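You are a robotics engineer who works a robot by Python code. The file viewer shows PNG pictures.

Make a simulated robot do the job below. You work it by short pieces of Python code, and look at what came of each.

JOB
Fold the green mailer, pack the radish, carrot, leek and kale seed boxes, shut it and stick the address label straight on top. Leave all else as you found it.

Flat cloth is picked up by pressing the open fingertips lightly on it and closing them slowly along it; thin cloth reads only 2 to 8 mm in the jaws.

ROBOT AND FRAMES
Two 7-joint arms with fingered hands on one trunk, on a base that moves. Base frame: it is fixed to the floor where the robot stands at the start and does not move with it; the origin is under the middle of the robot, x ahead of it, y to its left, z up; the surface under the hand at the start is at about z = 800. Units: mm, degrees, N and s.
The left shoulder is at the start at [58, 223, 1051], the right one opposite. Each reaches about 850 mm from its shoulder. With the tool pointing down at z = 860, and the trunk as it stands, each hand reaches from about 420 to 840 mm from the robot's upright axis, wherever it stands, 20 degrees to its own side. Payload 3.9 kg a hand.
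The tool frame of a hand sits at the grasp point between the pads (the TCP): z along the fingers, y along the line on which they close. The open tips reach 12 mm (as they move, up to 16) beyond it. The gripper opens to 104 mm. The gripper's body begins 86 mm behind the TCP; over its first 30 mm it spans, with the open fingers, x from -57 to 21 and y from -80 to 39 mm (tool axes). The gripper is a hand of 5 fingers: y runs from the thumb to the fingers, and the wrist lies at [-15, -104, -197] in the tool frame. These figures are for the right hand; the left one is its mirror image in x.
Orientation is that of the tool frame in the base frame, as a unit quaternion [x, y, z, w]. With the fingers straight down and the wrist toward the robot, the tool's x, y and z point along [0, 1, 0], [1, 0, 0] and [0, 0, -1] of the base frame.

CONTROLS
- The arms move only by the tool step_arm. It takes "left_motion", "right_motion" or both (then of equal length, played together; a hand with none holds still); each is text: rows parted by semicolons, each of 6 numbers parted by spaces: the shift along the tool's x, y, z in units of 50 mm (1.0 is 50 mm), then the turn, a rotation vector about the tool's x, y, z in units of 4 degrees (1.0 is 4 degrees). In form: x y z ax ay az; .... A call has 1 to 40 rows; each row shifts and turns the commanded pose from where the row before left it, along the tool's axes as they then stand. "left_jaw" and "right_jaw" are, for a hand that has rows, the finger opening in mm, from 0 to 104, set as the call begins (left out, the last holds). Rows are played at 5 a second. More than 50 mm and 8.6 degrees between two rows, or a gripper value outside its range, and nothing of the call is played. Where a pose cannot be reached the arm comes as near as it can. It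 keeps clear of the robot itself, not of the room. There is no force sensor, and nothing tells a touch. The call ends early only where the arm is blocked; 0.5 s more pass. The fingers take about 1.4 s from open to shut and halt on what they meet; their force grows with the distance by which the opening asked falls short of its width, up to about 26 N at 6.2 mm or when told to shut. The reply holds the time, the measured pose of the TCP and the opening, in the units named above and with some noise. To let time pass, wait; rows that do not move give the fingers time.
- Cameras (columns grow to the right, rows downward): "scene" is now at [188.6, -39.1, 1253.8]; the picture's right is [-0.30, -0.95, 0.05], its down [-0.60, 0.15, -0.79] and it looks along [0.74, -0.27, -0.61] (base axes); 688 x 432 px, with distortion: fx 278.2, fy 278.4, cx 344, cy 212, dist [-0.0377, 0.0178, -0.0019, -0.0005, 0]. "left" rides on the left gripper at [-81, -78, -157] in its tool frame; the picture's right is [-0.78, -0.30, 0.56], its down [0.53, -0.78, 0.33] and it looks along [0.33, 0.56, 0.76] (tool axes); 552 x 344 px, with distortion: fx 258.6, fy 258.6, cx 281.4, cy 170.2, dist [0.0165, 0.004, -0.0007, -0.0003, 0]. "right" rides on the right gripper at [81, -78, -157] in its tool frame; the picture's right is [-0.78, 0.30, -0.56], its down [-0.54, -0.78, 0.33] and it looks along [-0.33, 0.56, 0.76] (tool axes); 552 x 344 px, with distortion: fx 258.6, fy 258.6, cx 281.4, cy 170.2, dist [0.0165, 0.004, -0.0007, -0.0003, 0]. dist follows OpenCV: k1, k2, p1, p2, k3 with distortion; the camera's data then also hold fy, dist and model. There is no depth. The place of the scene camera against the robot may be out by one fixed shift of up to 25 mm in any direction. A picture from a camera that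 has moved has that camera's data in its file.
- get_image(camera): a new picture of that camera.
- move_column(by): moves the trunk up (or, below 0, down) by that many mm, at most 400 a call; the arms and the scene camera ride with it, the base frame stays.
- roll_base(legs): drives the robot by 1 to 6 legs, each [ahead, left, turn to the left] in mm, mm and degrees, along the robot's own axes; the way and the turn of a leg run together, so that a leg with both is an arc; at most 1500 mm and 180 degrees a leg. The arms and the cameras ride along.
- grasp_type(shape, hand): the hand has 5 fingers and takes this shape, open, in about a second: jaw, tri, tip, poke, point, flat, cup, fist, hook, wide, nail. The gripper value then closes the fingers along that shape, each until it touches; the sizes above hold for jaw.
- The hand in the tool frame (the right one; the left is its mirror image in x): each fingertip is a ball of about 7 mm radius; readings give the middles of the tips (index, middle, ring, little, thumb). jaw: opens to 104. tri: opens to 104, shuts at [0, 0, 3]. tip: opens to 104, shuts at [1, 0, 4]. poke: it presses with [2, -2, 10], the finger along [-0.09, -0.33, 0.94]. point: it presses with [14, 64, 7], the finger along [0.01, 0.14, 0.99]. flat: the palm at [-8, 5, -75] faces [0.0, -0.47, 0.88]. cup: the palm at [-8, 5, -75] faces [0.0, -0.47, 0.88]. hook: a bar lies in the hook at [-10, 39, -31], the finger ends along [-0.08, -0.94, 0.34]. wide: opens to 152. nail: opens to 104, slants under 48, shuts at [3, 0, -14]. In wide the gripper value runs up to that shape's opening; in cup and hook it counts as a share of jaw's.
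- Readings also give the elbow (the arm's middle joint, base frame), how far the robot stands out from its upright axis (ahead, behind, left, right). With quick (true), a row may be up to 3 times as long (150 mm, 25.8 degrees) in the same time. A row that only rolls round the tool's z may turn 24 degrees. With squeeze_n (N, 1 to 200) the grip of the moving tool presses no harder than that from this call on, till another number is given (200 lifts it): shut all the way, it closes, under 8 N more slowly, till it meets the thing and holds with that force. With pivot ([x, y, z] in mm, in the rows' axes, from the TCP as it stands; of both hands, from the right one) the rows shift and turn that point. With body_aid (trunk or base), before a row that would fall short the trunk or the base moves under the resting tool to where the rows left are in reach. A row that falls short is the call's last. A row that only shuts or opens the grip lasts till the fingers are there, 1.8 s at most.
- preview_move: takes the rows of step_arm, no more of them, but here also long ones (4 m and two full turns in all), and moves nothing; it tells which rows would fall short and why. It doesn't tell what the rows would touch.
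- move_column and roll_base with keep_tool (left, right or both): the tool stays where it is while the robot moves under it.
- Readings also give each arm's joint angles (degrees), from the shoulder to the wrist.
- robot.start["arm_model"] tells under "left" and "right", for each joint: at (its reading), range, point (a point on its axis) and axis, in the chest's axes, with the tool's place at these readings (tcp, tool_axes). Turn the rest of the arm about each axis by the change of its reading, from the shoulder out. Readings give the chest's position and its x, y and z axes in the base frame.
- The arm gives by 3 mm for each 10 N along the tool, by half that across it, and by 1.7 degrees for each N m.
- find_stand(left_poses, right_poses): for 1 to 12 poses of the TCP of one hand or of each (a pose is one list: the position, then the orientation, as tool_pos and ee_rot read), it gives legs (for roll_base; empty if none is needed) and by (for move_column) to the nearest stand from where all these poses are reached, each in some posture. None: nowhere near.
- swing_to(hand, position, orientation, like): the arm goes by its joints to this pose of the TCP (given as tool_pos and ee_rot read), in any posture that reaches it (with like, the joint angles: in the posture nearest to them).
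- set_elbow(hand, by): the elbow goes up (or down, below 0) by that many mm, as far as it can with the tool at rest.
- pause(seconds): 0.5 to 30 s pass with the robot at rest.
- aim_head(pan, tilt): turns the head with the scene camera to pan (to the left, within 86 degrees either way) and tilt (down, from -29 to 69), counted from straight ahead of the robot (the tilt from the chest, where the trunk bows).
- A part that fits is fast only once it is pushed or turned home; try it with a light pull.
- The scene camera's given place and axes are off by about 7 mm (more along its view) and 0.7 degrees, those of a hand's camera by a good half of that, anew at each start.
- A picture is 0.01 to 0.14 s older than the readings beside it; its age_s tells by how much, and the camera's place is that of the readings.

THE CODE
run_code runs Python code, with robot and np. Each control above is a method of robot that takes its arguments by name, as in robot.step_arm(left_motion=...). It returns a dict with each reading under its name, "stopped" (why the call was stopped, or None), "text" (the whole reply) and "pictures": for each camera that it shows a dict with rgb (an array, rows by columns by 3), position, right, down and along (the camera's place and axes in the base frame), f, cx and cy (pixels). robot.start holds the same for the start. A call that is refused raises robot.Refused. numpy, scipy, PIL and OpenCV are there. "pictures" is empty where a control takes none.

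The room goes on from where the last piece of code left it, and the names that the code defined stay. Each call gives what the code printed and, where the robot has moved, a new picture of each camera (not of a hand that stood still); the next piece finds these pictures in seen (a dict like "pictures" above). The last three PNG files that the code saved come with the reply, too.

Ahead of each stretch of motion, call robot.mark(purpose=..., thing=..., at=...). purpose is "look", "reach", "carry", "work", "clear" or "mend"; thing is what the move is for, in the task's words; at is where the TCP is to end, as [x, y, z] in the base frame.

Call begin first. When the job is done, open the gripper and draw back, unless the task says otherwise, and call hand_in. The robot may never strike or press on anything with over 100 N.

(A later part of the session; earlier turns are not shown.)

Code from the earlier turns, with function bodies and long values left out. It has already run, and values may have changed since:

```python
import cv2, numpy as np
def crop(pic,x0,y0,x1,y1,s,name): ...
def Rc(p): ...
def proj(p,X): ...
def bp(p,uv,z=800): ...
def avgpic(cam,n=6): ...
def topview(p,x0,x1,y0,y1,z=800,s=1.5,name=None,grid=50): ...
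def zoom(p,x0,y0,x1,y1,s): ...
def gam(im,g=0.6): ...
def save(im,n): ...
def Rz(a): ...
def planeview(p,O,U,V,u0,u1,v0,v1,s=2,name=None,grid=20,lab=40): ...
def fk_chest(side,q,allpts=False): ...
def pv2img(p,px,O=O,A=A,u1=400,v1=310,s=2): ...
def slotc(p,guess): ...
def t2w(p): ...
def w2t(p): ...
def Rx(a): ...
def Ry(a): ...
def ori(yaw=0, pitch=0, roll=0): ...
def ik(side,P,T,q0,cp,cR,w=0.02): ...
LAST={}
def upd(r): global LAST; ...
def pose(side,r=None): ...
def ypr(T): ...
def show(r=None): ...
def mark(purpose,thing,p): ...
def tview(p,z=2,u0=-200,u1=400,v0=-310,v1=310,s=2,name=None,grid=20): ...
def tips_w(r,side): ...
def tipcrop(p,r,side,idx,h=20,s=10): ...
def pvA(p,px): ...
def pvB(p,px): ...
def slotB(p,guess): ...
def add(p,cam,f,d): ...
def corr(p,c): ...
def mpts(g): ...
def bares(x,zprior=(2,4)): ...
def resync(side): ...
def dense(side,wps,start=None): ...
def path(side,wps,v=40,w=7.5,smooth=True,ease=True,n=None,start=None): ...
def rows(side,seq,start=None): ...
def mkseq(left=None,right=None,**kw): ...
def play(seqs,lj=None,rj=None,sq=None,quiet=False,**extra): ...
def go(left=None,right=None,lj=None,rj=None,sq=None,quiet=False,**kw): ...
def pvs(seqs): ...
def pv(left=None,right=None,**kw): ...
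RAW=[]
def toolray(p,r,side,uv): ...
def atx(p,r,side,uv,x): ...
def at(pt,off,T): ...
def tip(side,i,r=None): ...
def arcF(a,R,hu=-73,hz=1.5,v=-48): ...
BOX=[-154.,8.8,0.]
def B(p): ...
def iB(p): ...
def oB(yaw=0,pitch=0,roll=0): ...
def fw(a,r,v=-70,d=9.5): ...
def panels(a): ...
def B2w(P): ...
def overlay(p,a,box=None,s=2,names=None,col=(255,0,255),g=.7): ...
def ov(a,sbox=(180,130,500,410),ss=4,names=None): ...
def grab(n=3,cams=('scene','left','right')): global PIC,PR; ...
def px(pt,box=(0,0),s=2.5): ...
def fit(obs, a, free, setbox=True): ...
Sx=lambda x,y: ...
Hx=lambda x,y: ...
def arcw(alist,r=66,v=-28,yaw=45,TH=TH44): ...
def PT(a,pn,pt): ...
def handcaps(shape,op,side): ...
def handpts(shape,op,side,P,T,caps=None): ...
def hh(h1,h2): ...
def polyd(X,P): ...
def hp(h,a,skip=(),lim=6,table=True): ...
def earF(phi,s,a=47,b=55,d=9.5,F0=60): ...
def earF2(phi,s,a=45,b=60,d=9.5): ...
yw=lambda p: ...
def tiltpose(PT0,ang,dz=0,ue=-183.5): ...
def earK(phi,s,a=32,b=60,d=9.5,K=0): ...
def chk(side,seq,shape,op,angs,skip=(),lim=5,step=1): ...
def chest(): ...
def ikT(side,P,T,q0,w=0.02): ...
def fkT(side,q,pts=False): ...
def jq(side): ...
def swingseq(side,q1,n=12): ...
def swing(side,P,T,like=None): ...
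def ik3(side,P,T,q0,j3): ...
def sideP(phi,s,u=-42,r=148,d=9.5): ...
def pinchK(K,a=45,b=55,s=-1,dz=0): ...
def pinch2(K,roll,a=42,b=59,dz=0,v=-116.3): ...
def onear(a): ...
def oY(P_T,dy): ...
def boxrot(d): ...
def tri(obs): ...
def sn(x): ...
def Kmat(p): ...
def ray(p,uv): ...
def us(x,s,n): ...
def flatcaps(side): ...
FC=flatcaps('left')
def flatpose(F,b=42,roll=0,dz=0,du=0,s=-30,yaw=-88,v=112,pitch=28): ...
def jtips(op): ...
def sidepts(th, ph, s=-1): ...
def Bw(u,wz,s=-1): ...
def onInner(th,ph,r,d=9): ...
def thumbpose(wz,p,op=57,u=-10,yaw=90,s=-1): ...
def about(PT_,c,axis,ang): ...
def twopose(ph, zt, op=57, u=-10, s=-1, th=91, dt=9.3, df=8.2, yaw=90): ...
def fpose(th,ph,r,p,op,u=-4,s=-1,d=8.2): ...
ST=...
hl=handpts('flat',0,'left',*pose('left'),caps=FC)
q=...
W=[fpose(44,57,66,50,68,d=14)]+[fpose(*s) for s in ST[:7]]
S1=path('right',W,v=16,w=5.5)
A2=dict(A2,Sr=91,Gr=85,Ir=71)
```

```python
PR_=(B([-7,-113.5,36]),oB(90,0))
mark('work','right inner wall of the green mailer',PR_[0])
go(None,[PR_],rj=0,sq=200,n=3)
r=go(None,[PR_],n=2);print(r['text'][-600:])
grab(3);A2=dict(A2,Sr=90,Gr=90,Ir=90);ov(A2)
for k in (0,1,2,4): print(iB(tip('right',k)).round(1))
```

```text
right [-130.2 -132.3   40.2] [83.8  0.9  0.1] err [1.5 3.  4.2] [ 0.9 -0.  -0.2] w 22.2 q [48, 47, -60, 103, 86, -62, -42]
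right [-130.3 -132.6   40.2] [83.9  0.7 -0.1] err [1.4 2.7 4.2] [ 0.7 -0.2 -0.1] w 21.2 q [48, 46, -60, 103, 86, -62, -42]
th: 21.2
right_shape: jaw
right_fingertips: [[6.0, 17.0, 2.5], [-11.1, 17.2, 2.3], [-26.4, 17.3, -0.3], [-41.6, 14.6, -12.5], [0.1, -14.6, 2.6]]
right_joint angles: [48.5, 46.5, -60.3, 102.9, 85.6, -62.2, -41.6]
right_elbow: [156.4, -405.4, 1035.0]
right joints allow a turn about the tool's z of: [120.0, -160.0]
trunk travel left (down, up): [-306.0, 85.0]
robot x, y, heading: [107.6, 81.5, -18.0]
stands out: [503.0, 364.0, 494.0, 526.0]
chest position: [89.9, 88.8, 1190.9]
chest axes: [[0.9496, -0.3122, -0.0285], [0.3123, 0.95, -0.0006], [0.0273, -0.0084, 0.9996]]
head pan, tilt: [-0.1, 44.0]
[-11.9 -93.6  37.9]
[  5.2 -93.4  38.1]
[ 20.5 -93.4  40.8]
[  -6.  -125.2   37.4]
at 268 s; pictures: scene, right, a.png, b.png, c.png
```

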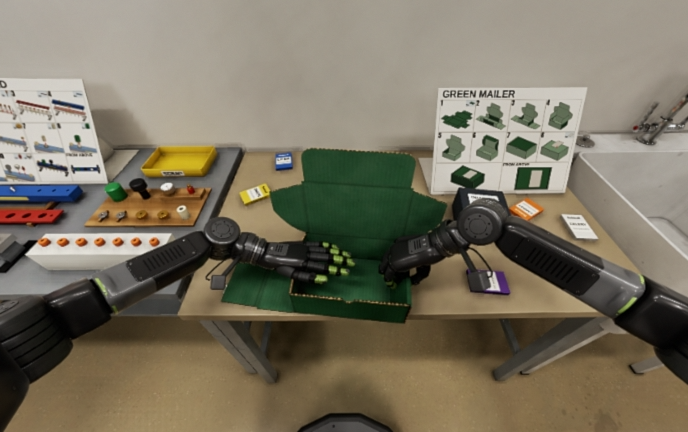

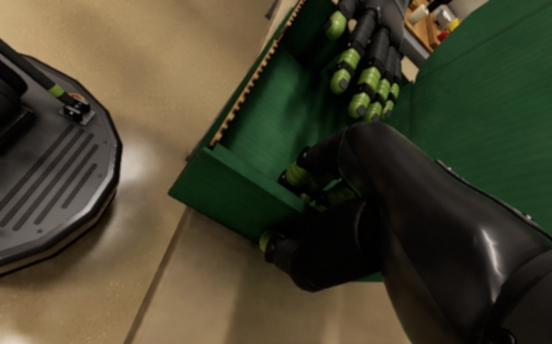

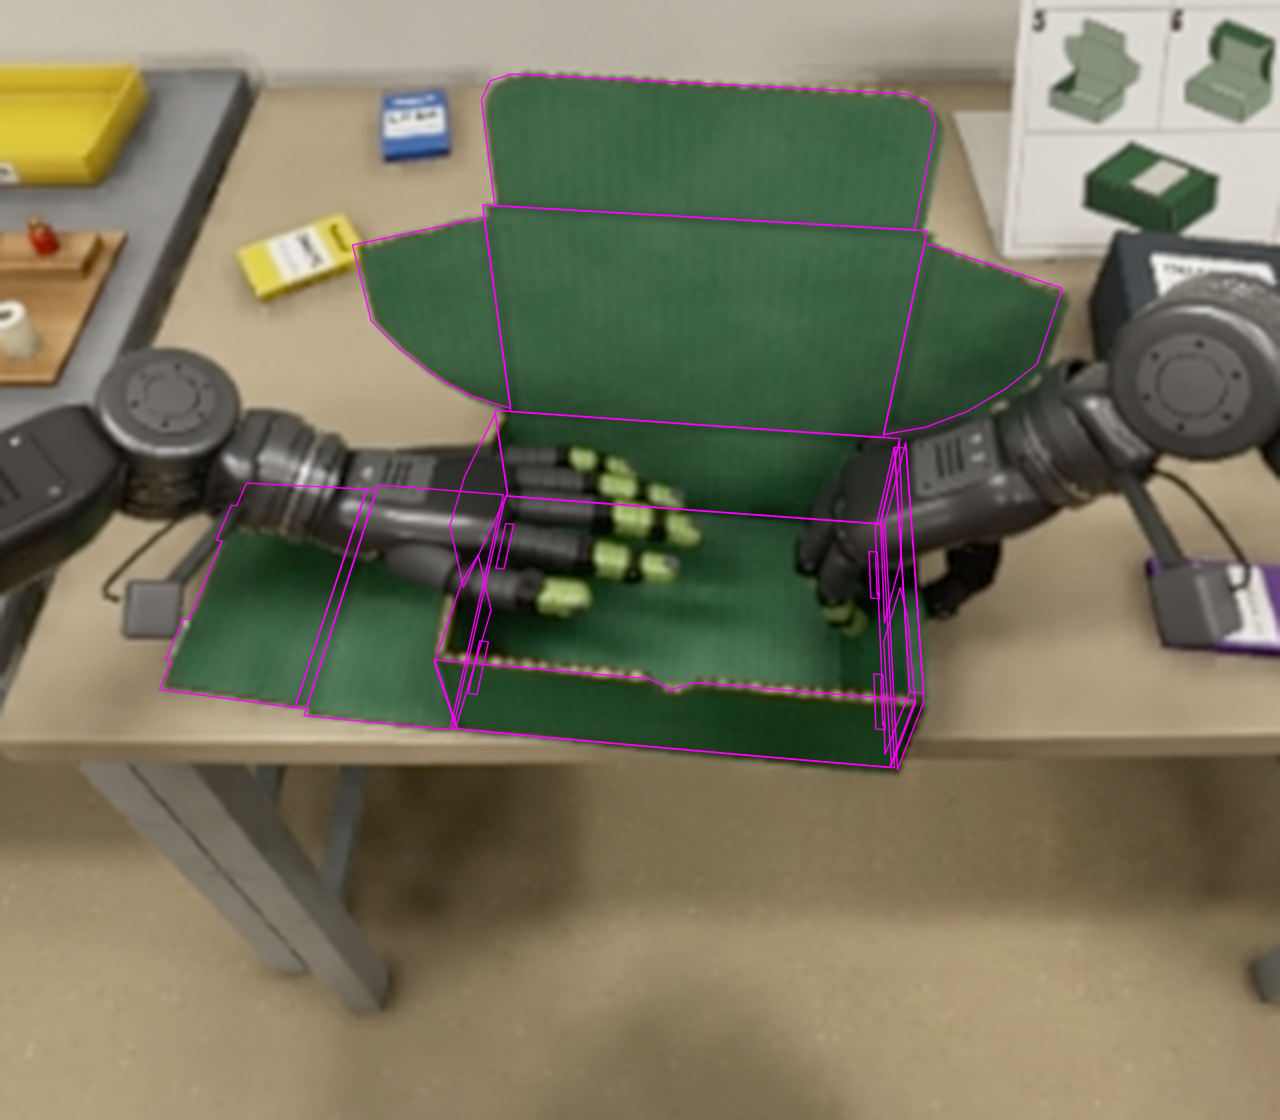

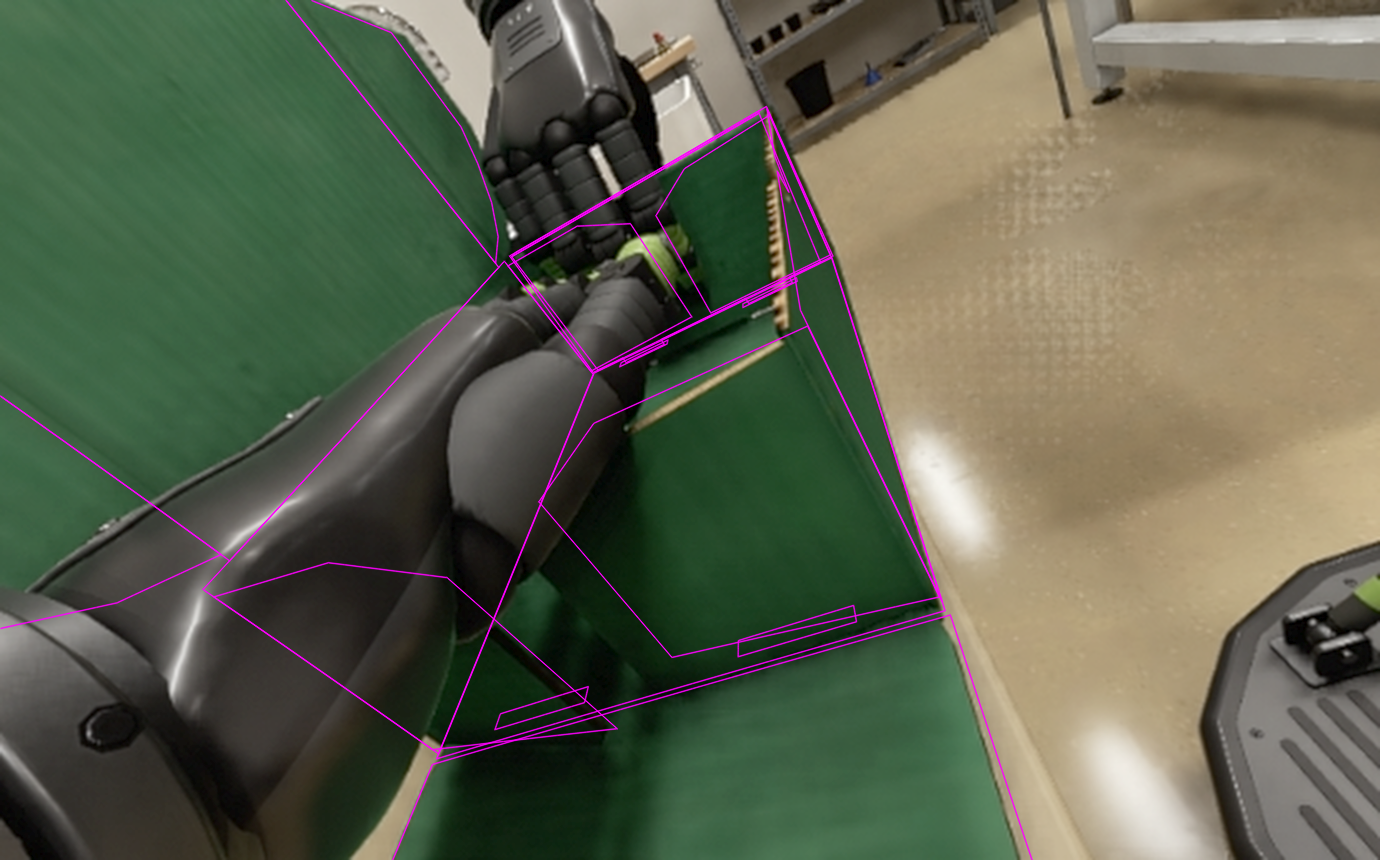

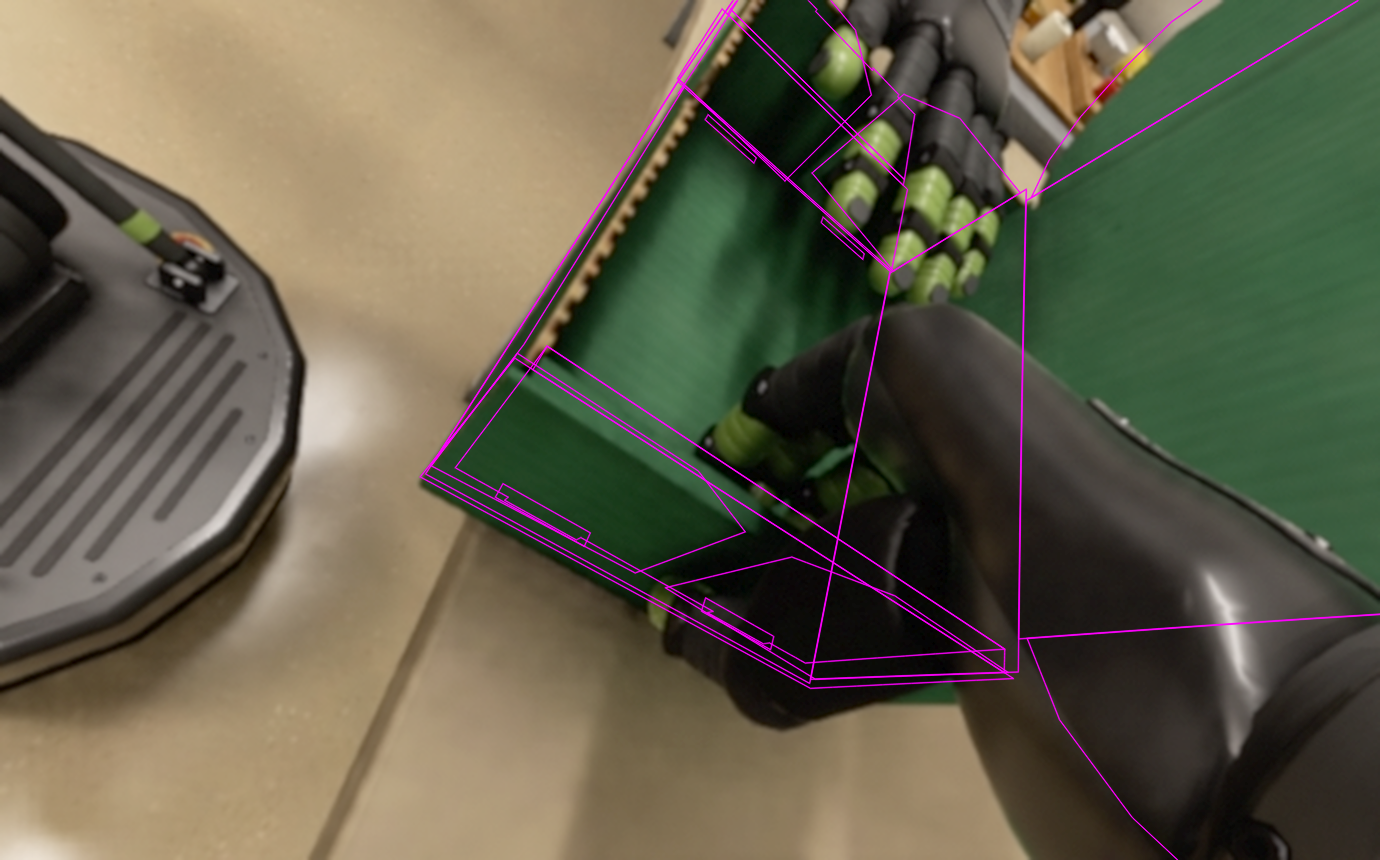

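```python
P1=(B([-7,-112,42]),oB(90,6))
mark('work','right inner wall of the green mailer',P1[0])
go(None,[P1],n=3,v=3,w=3)
r=go(None,[P1],n=2);print(r['text'][:200])
grab(3);ov(A2)
for k in (0,1,2,4): print(iB(tip('right',k)).round(1))
```

```text
right [-131.2 -134.5   42. ] [84.  6. -0.] err [ 0.3 -0.7  0. ] [-0. -0.  0.] w 15.6 q [46, 48, -58, 102, 91, -59, -48]
right [-130.3 -134.8   40.8] [84.1  6.  -0.1] err [ 1.2 -1.  -1.2] [-0.  -0.1  0.1] w 8.3 q [46, 48, -58, 102, 91, -59, -48]
clock: 270.7
left_tool_pos: [527.5, 14.5, 812.8]
left_ee_rot: [0.957, -0.147, -0.121, 0.22]
left_grip_width: 0.0
left_shape: flat
left_fingertips: [[-11.7, 93.0, -21.6], [11.2, 106.1, -18.6], [33.3, 9
[ -13.7 -103.2   38.4]
[   3.7 -104.    40.1]
[  22.4 -103.1   42.8]
[  -6.7 -122.7   38. ]
at 271 s; pictures: scene, right, a.png, b.png, c.png
```

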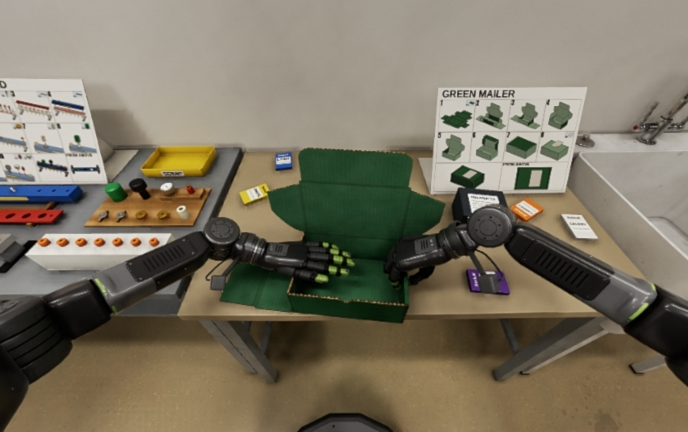

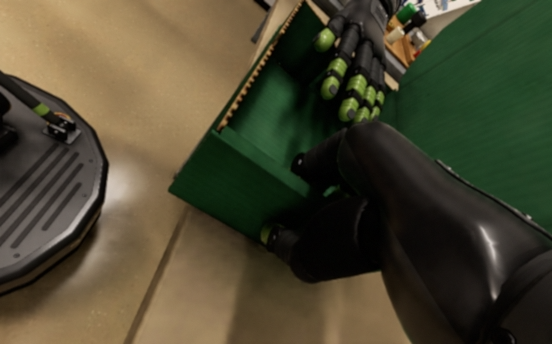

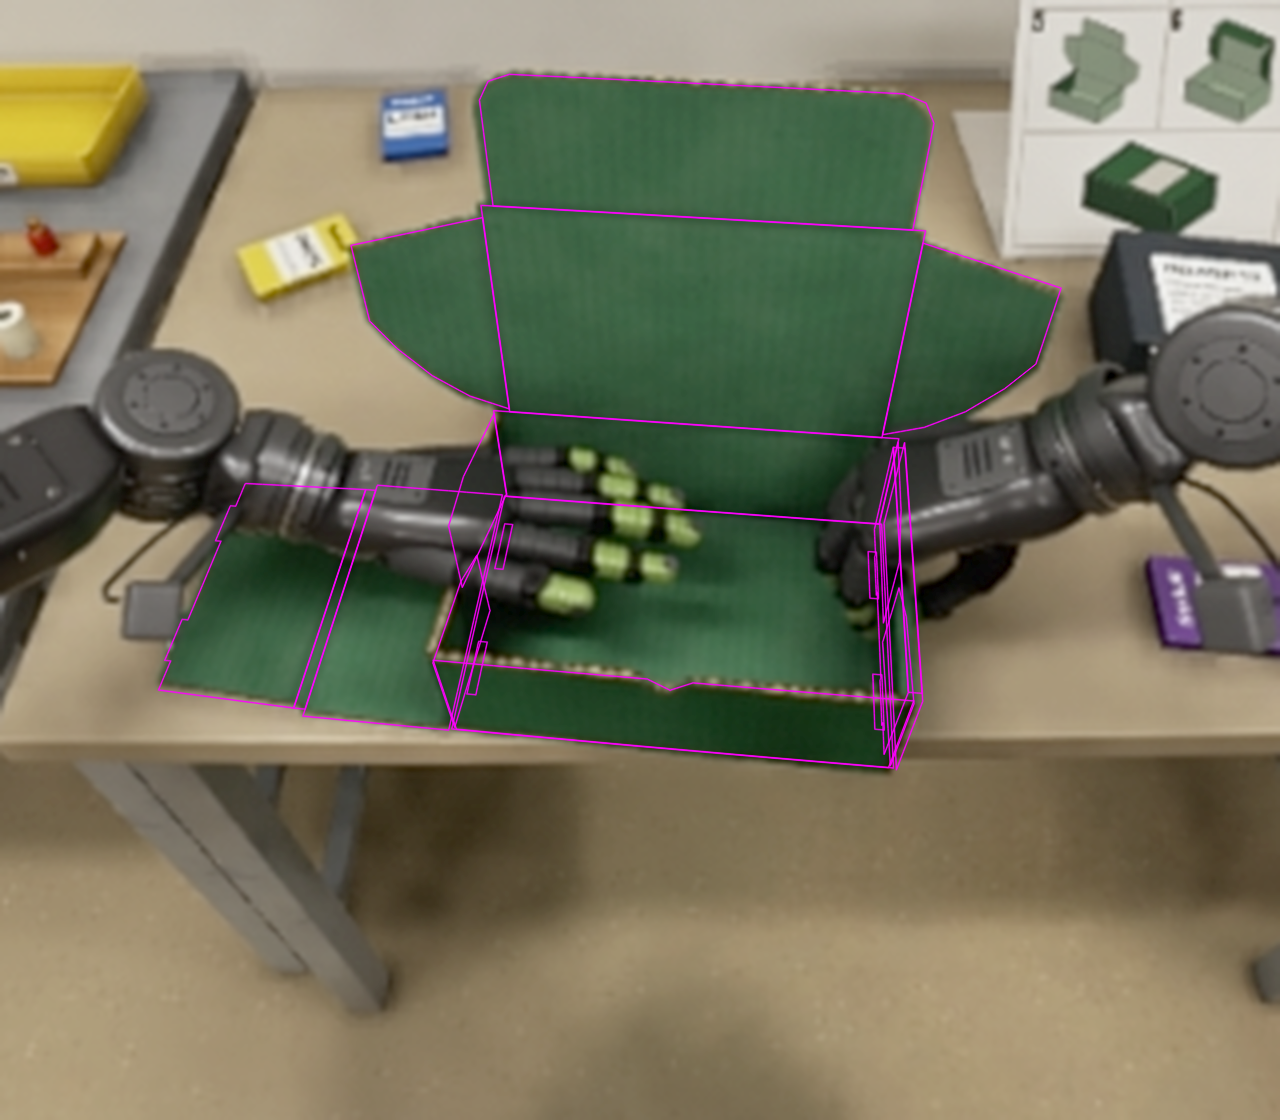

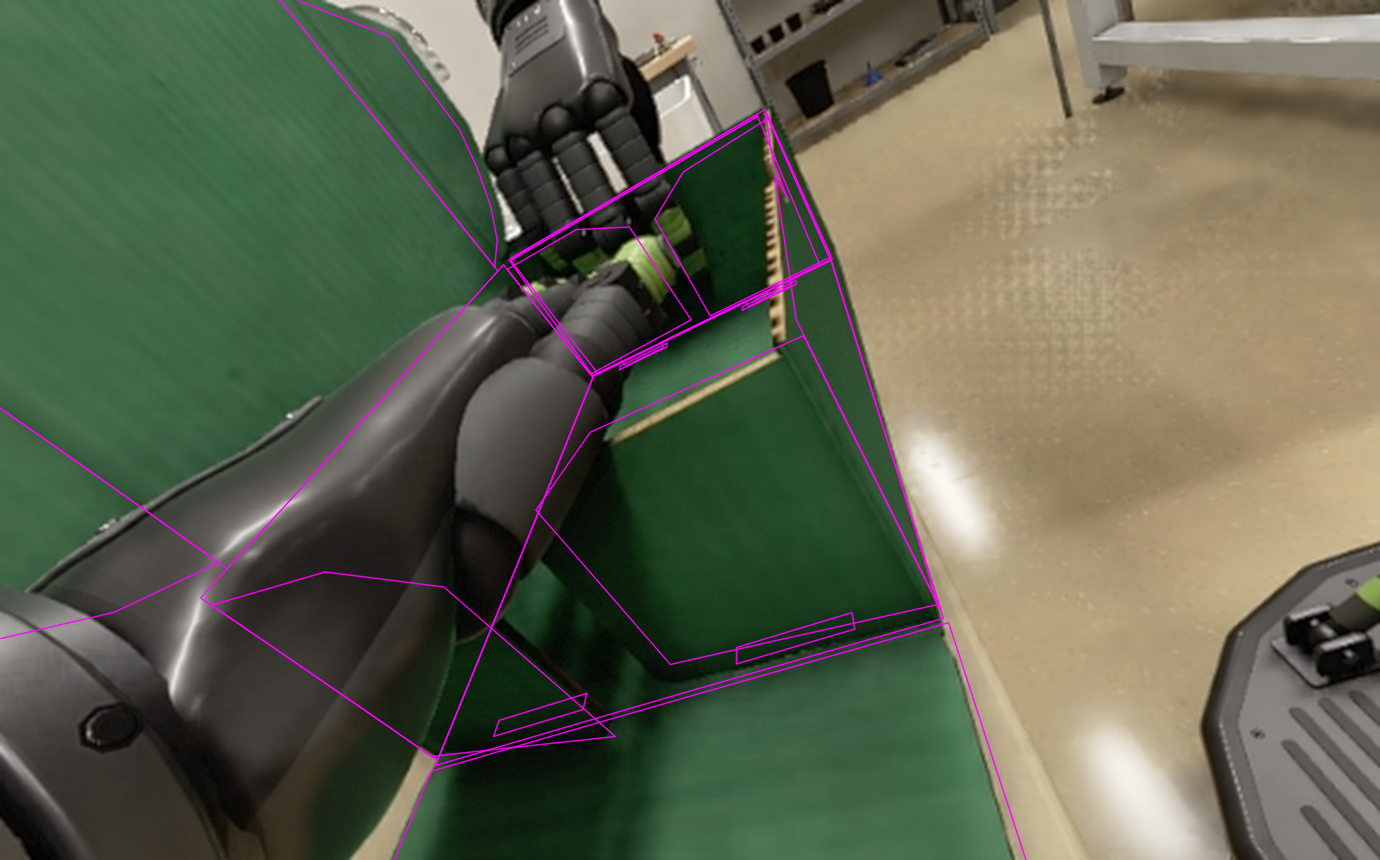

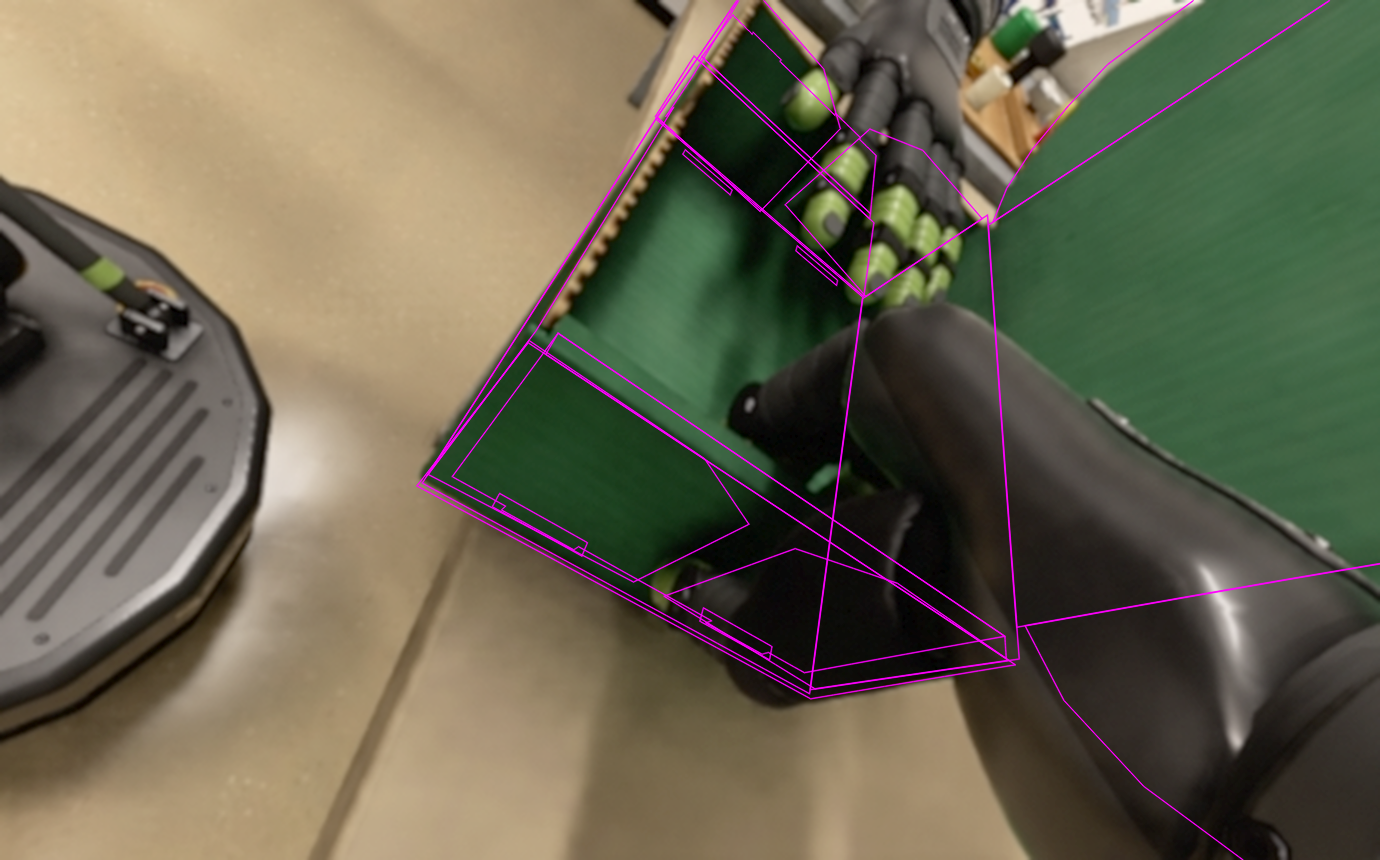

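```python
P2=(B([-7,-112.5,32.5]),oB(90,-4))
mark('work','right inner wall of the green mailer',P2[0])
r=go(None,[P2],n=4,v=3,w=3);print([l for l in r['text'].split('\n') if not l.startswith(('left','right','chest','head','trunk','robot x','stands'))])
grab(3);ov(A2)
save(gam(zoom(PIC['left'],230,30,350,150,9),.45),'a.png')
for k in (0,1,2,4): print(iB(tip('right',k)).round(1))
```

```text
right [-130.3 -133.6   39.1] [83.5 -3.6 -0.3] err [1.2 0.7 6.6] [ 0.4 -0.3 -0.4] w 8.4 q [50, 45, -62, 103, 82, -65, -38]
['clock: 272.4']
[ -17.6 -105.    36.1]
[   4.6 -104.2   37.7]
[  20.9 -103.7   40.5]
[  -7.8 -122.2   37.9]
at 272 s; pictures: scene, right, b.png, c.png, a.png
```

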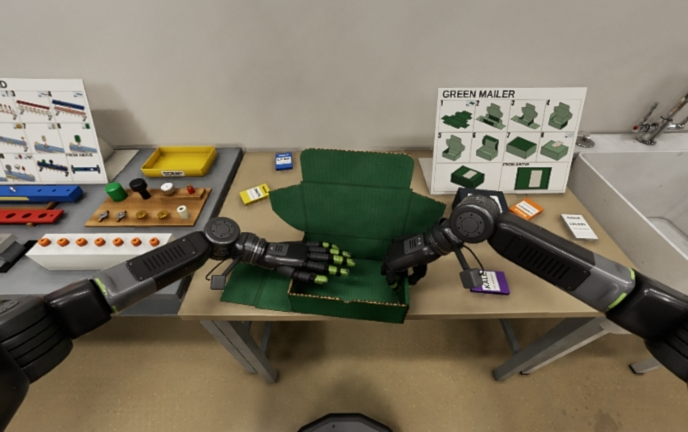

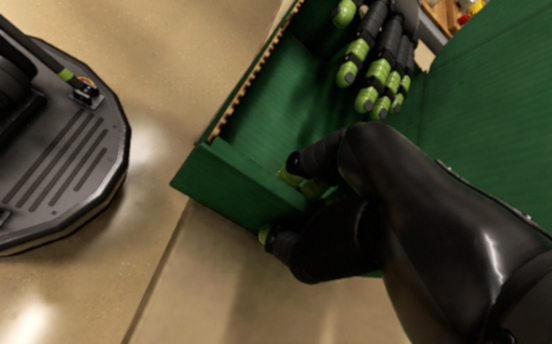

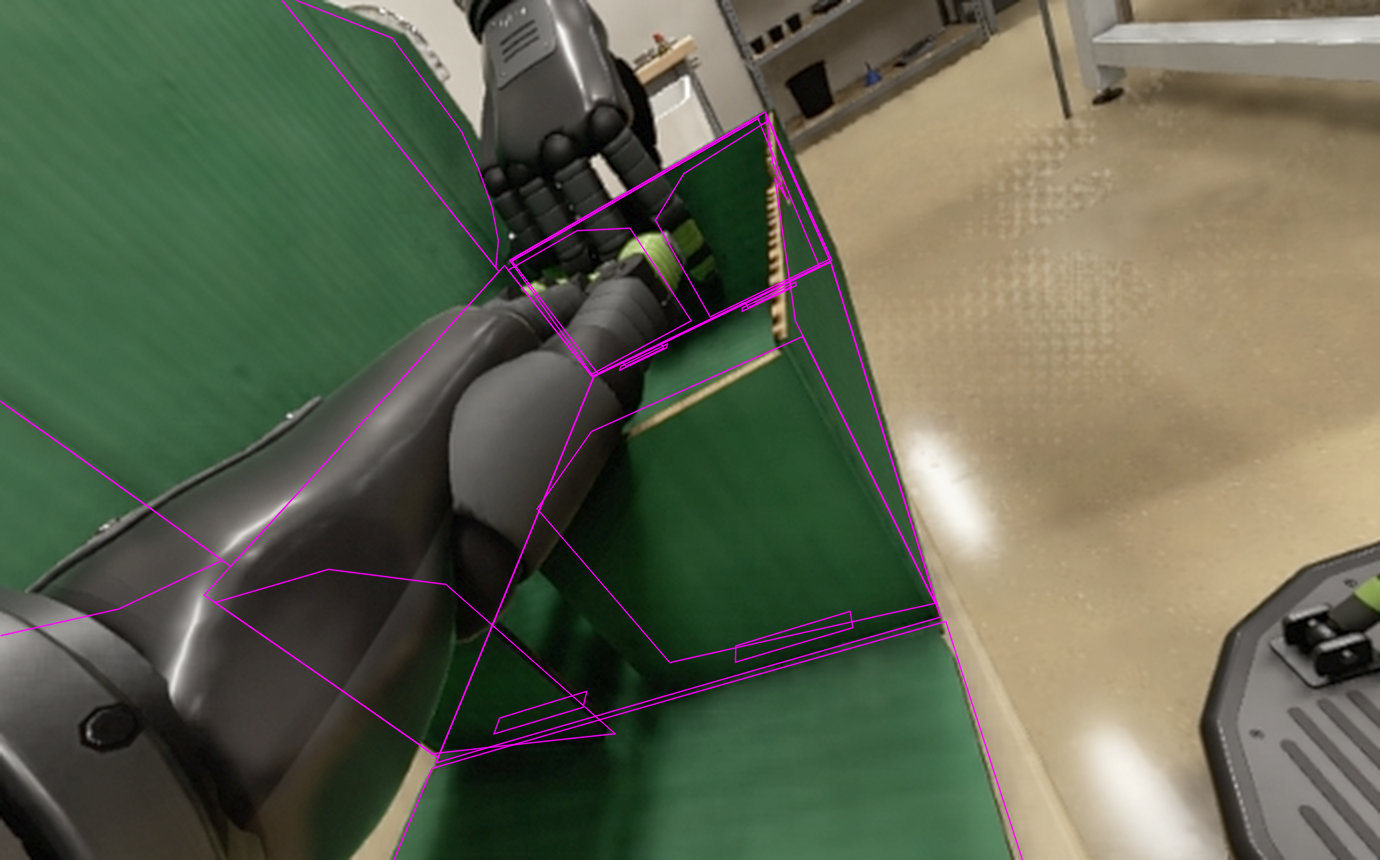

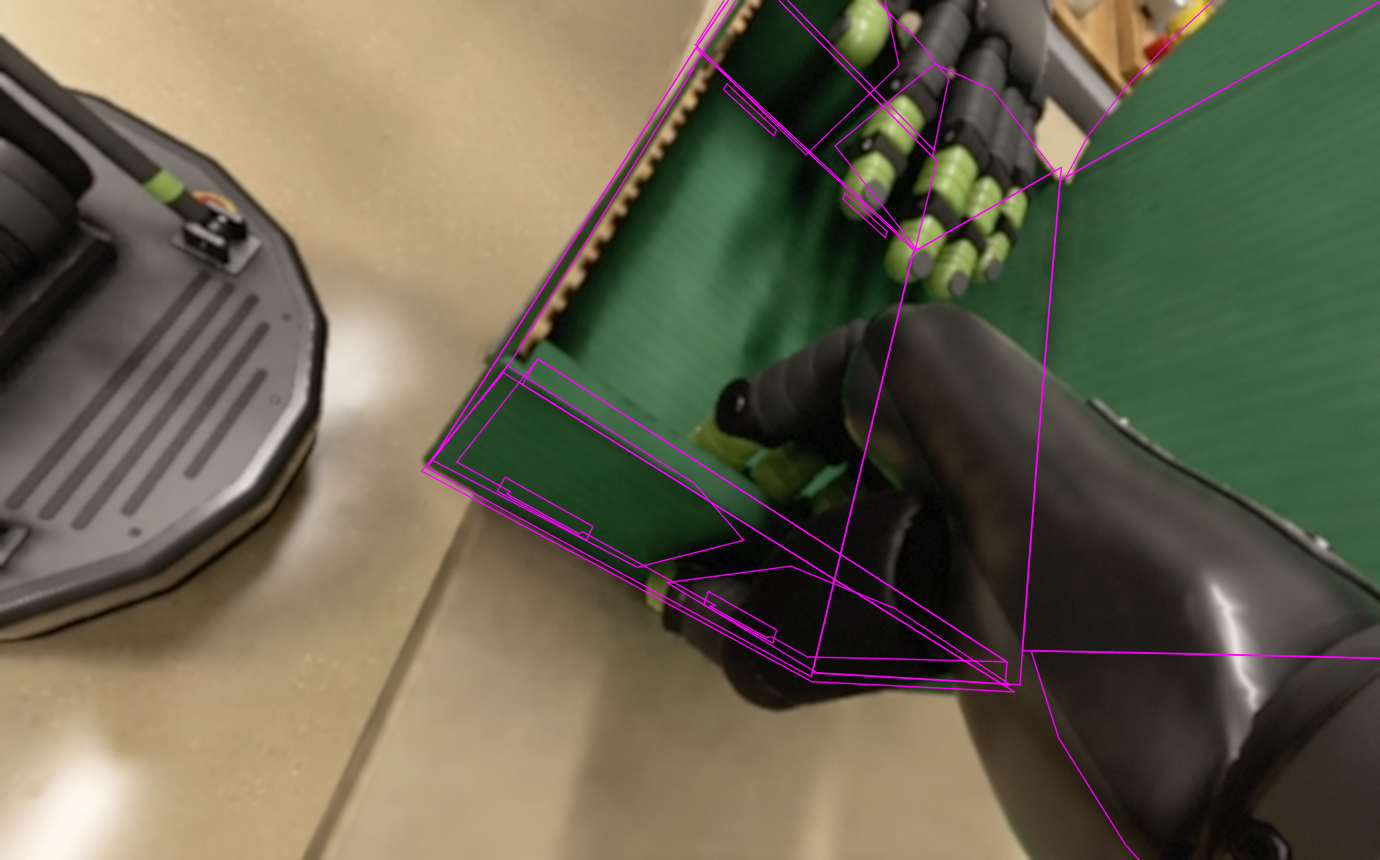

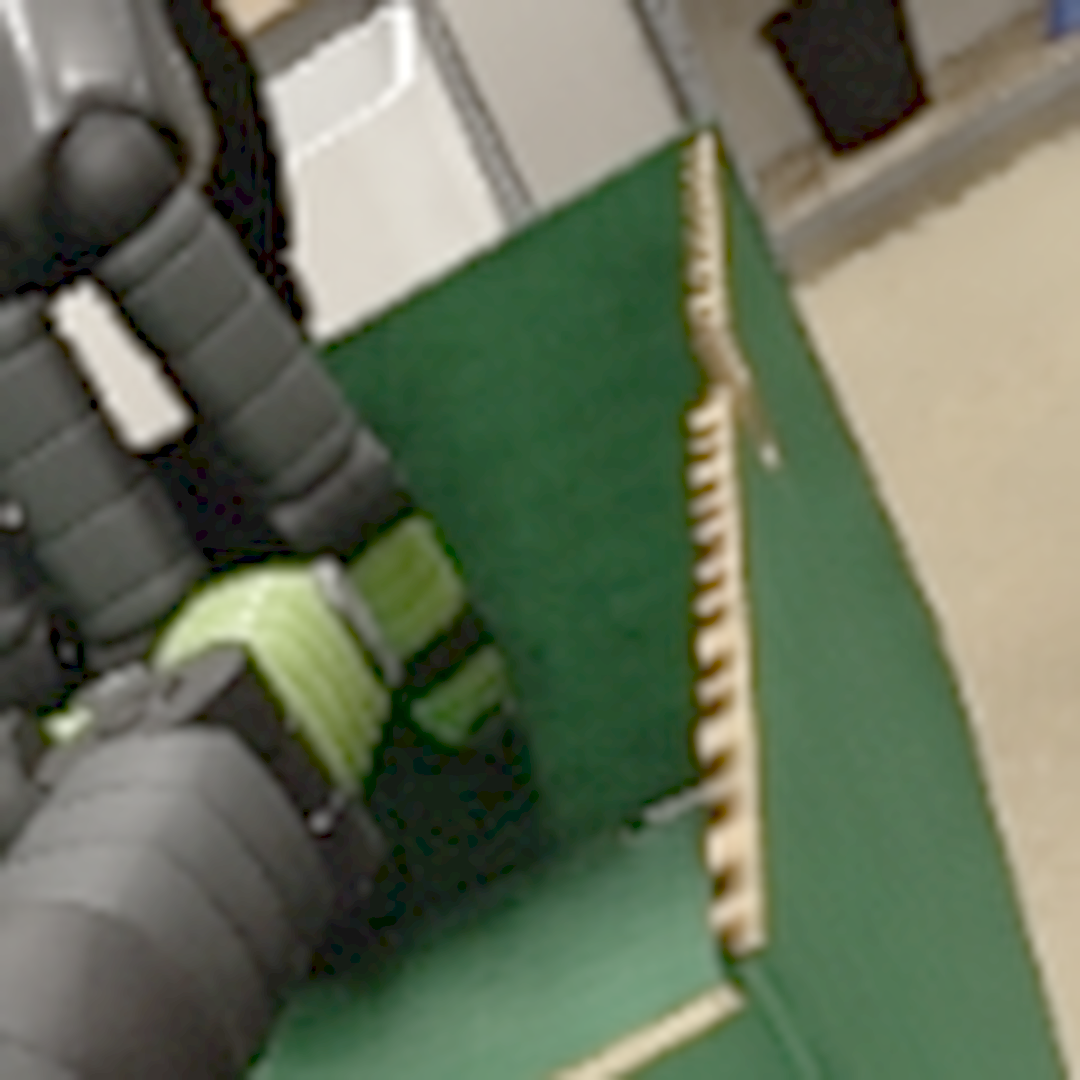

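```python
for p,l in RAW[-4:]: print([x for x in l['text'].split('\n') if not x.startswith(('left','right','chest','head','trunk','robot x','stands'))])
LOG=[]
def upd(r):
    global LAST
    LAST=r;LOG.append(r['text'])
    x=[l for l in r['text'].split('\n') if not l.startswith(('left','right','chest','head','trunk','robot x','stands','clock'))]
    if x: print('NOTE:',x)
    if r.get('stopped'): print('STOPPED:',r['stopped'])
    return r
P3=(B([-7,-109,38]),oB(90,-2))
mark('clear','right inner wall of the green mailer',P3[0])
go(None,[(B([-7,-112.5,38]),oB(90,-2))],n=2,v=4,quiet=True)
go(None,[P3],rj=24,n=4)
grab(4);ov(A2)
save(gam(zoom(PIC['left'],230,30,350,150,9),.45),'a.png')
for k in (0,1,2,4): print(iB(tip('right',k)).round(1))
```

```text
['clock: 265.3']
['clock: 267.4']
['clock: 270.7']
['clock: 272.4']
right [-130.9 -133.3   39.5] [84.  -2.1 -0.1] err [ 0.3 -2.4  1.5] [-0.1 -0.1  0.1] w 23.2 q [50, 45, -61, 103, 83, -64, -39]
[-12.7 -92.3  34.4]
[  4.6 -92.5  35. ]
[ 21.1 -92.7  38.7]
[  -6.6 -131.2   37. ]
at 275 s; pictures: scene, right, b.png, c.png, a.png
```

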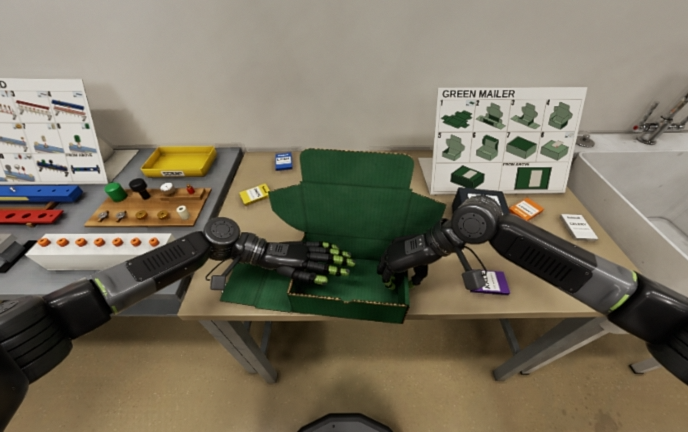

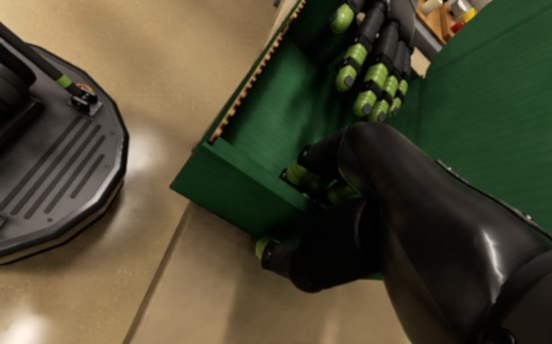

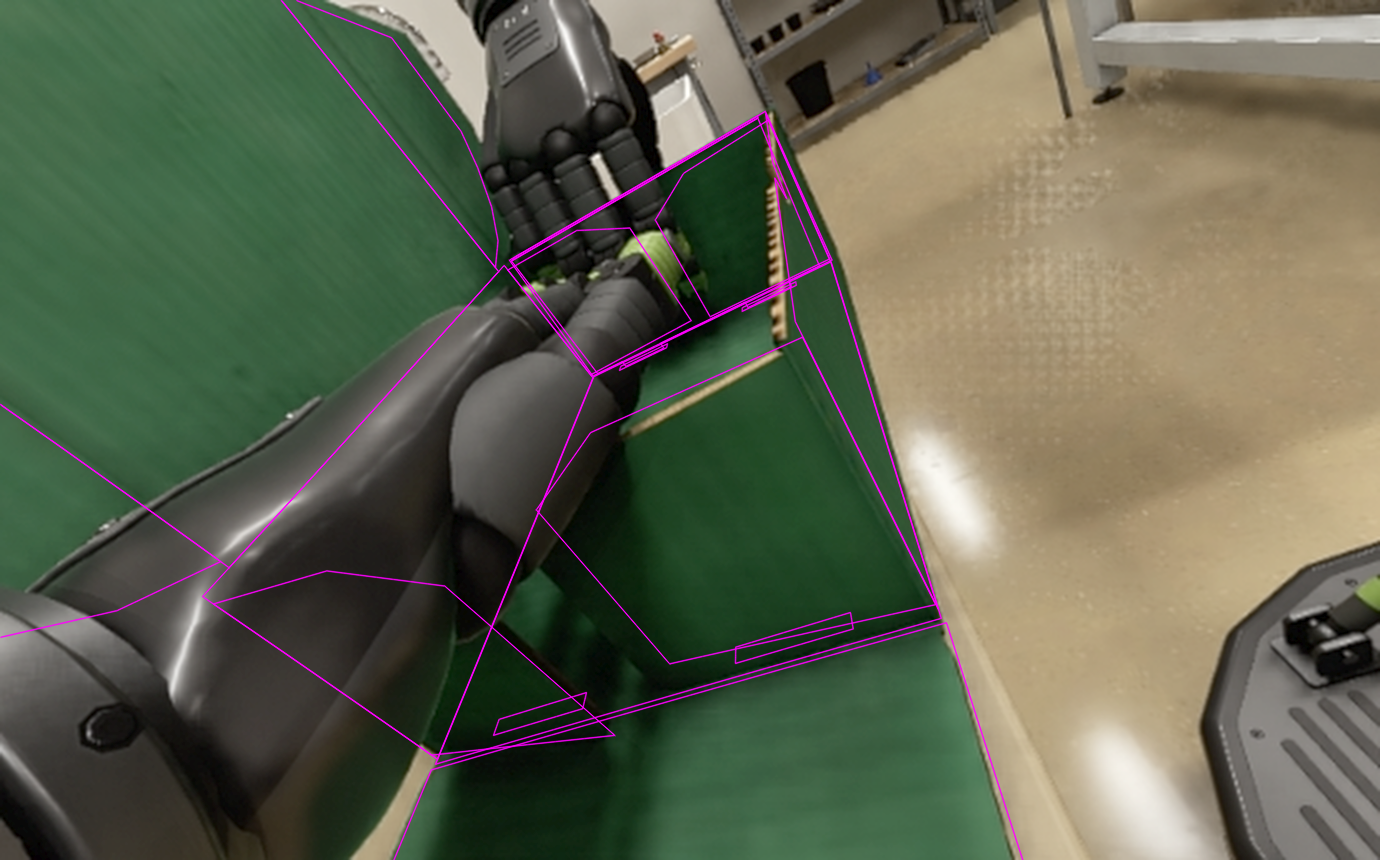

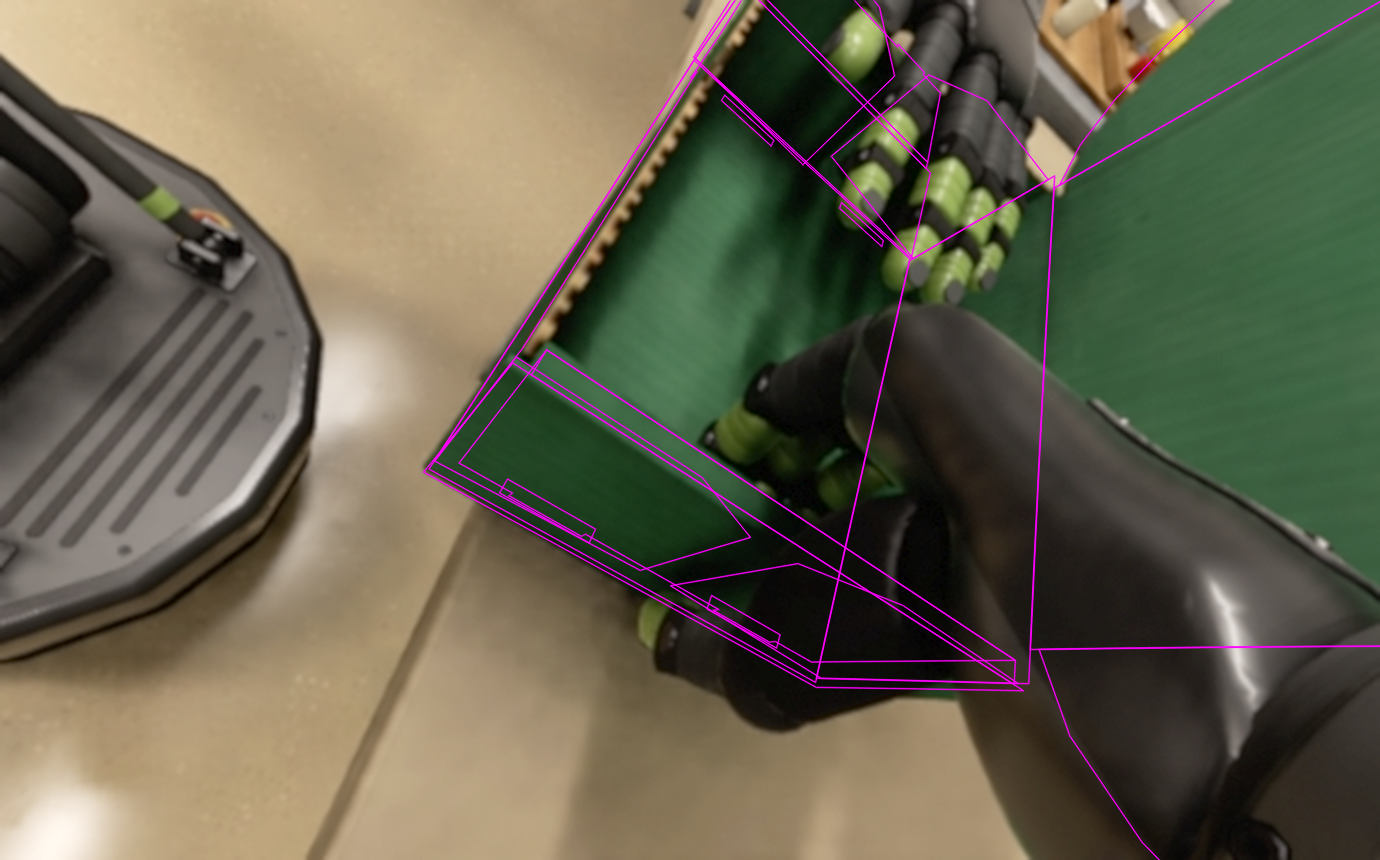

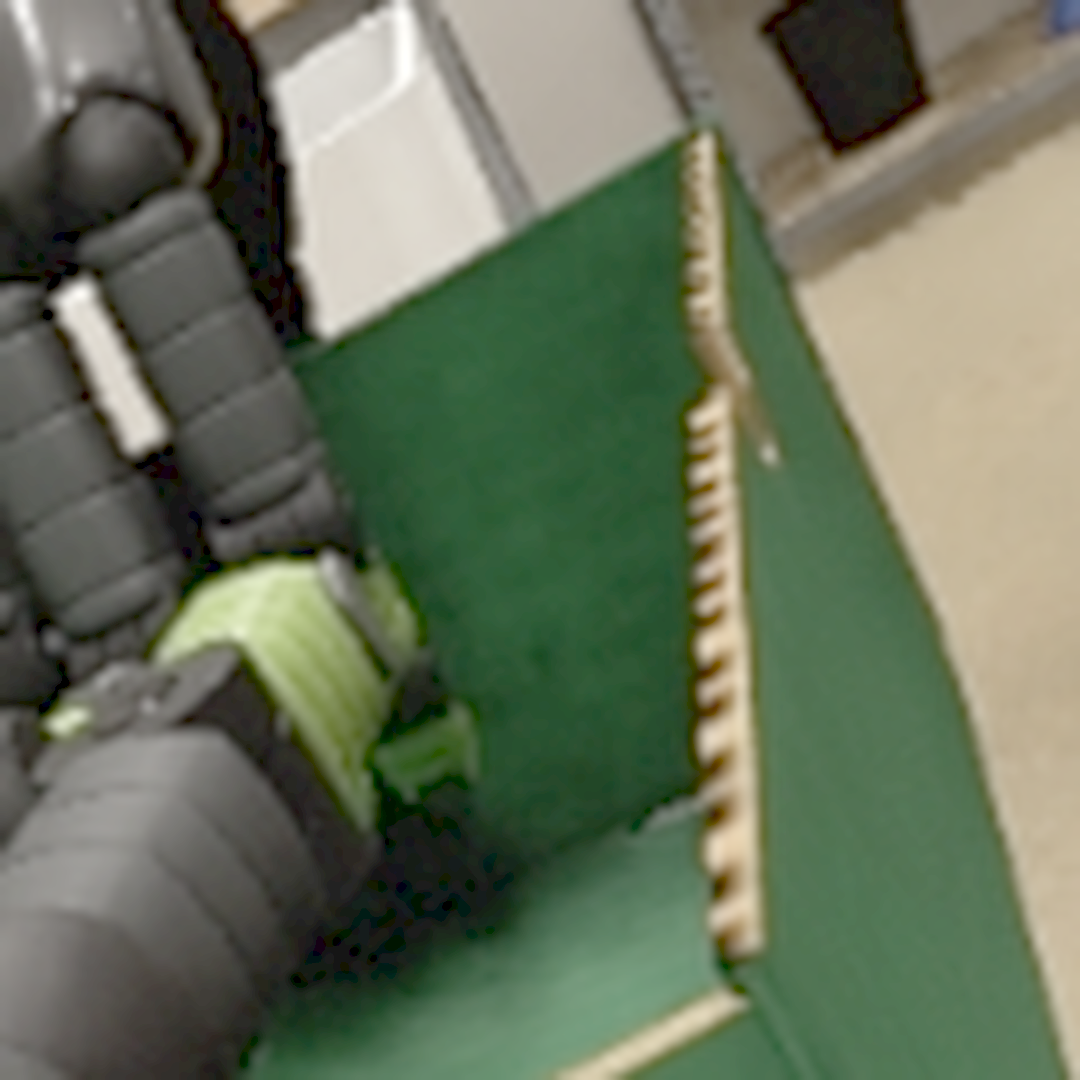

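```python
cands=[(k,l['clock']) for k,(p,l) in enumerate(RAW) if 150<l['clock']<175];print(cands)
p=RAW[cands[1][0]][0]['scene']
save(gam(zoom(p,0,130,260,330,5),.7),'a.png')
for n,uv,z in (('box bottom front right',(170,270),0),('box top front right',(160,252),45),('box top back right',(181,233),45),('bench front right',(177,313),0),('board front right',(197,228),0)):
    print(n,w2t(bp(p,[uv],800+z)).round())
```

```text
[(24, 160.2), (25, 166.3), (26, 171.5)]
box bottom front right [[-68. 414.   0.]]
box top front right [[-47. 426.  45.]]
box top back right [[ 11. 398.  45.]]
bench front right [[-177.  353.    0.]]
board front right [[ 66. 394.   0.]]
at 275 s; pictures: a.png
```

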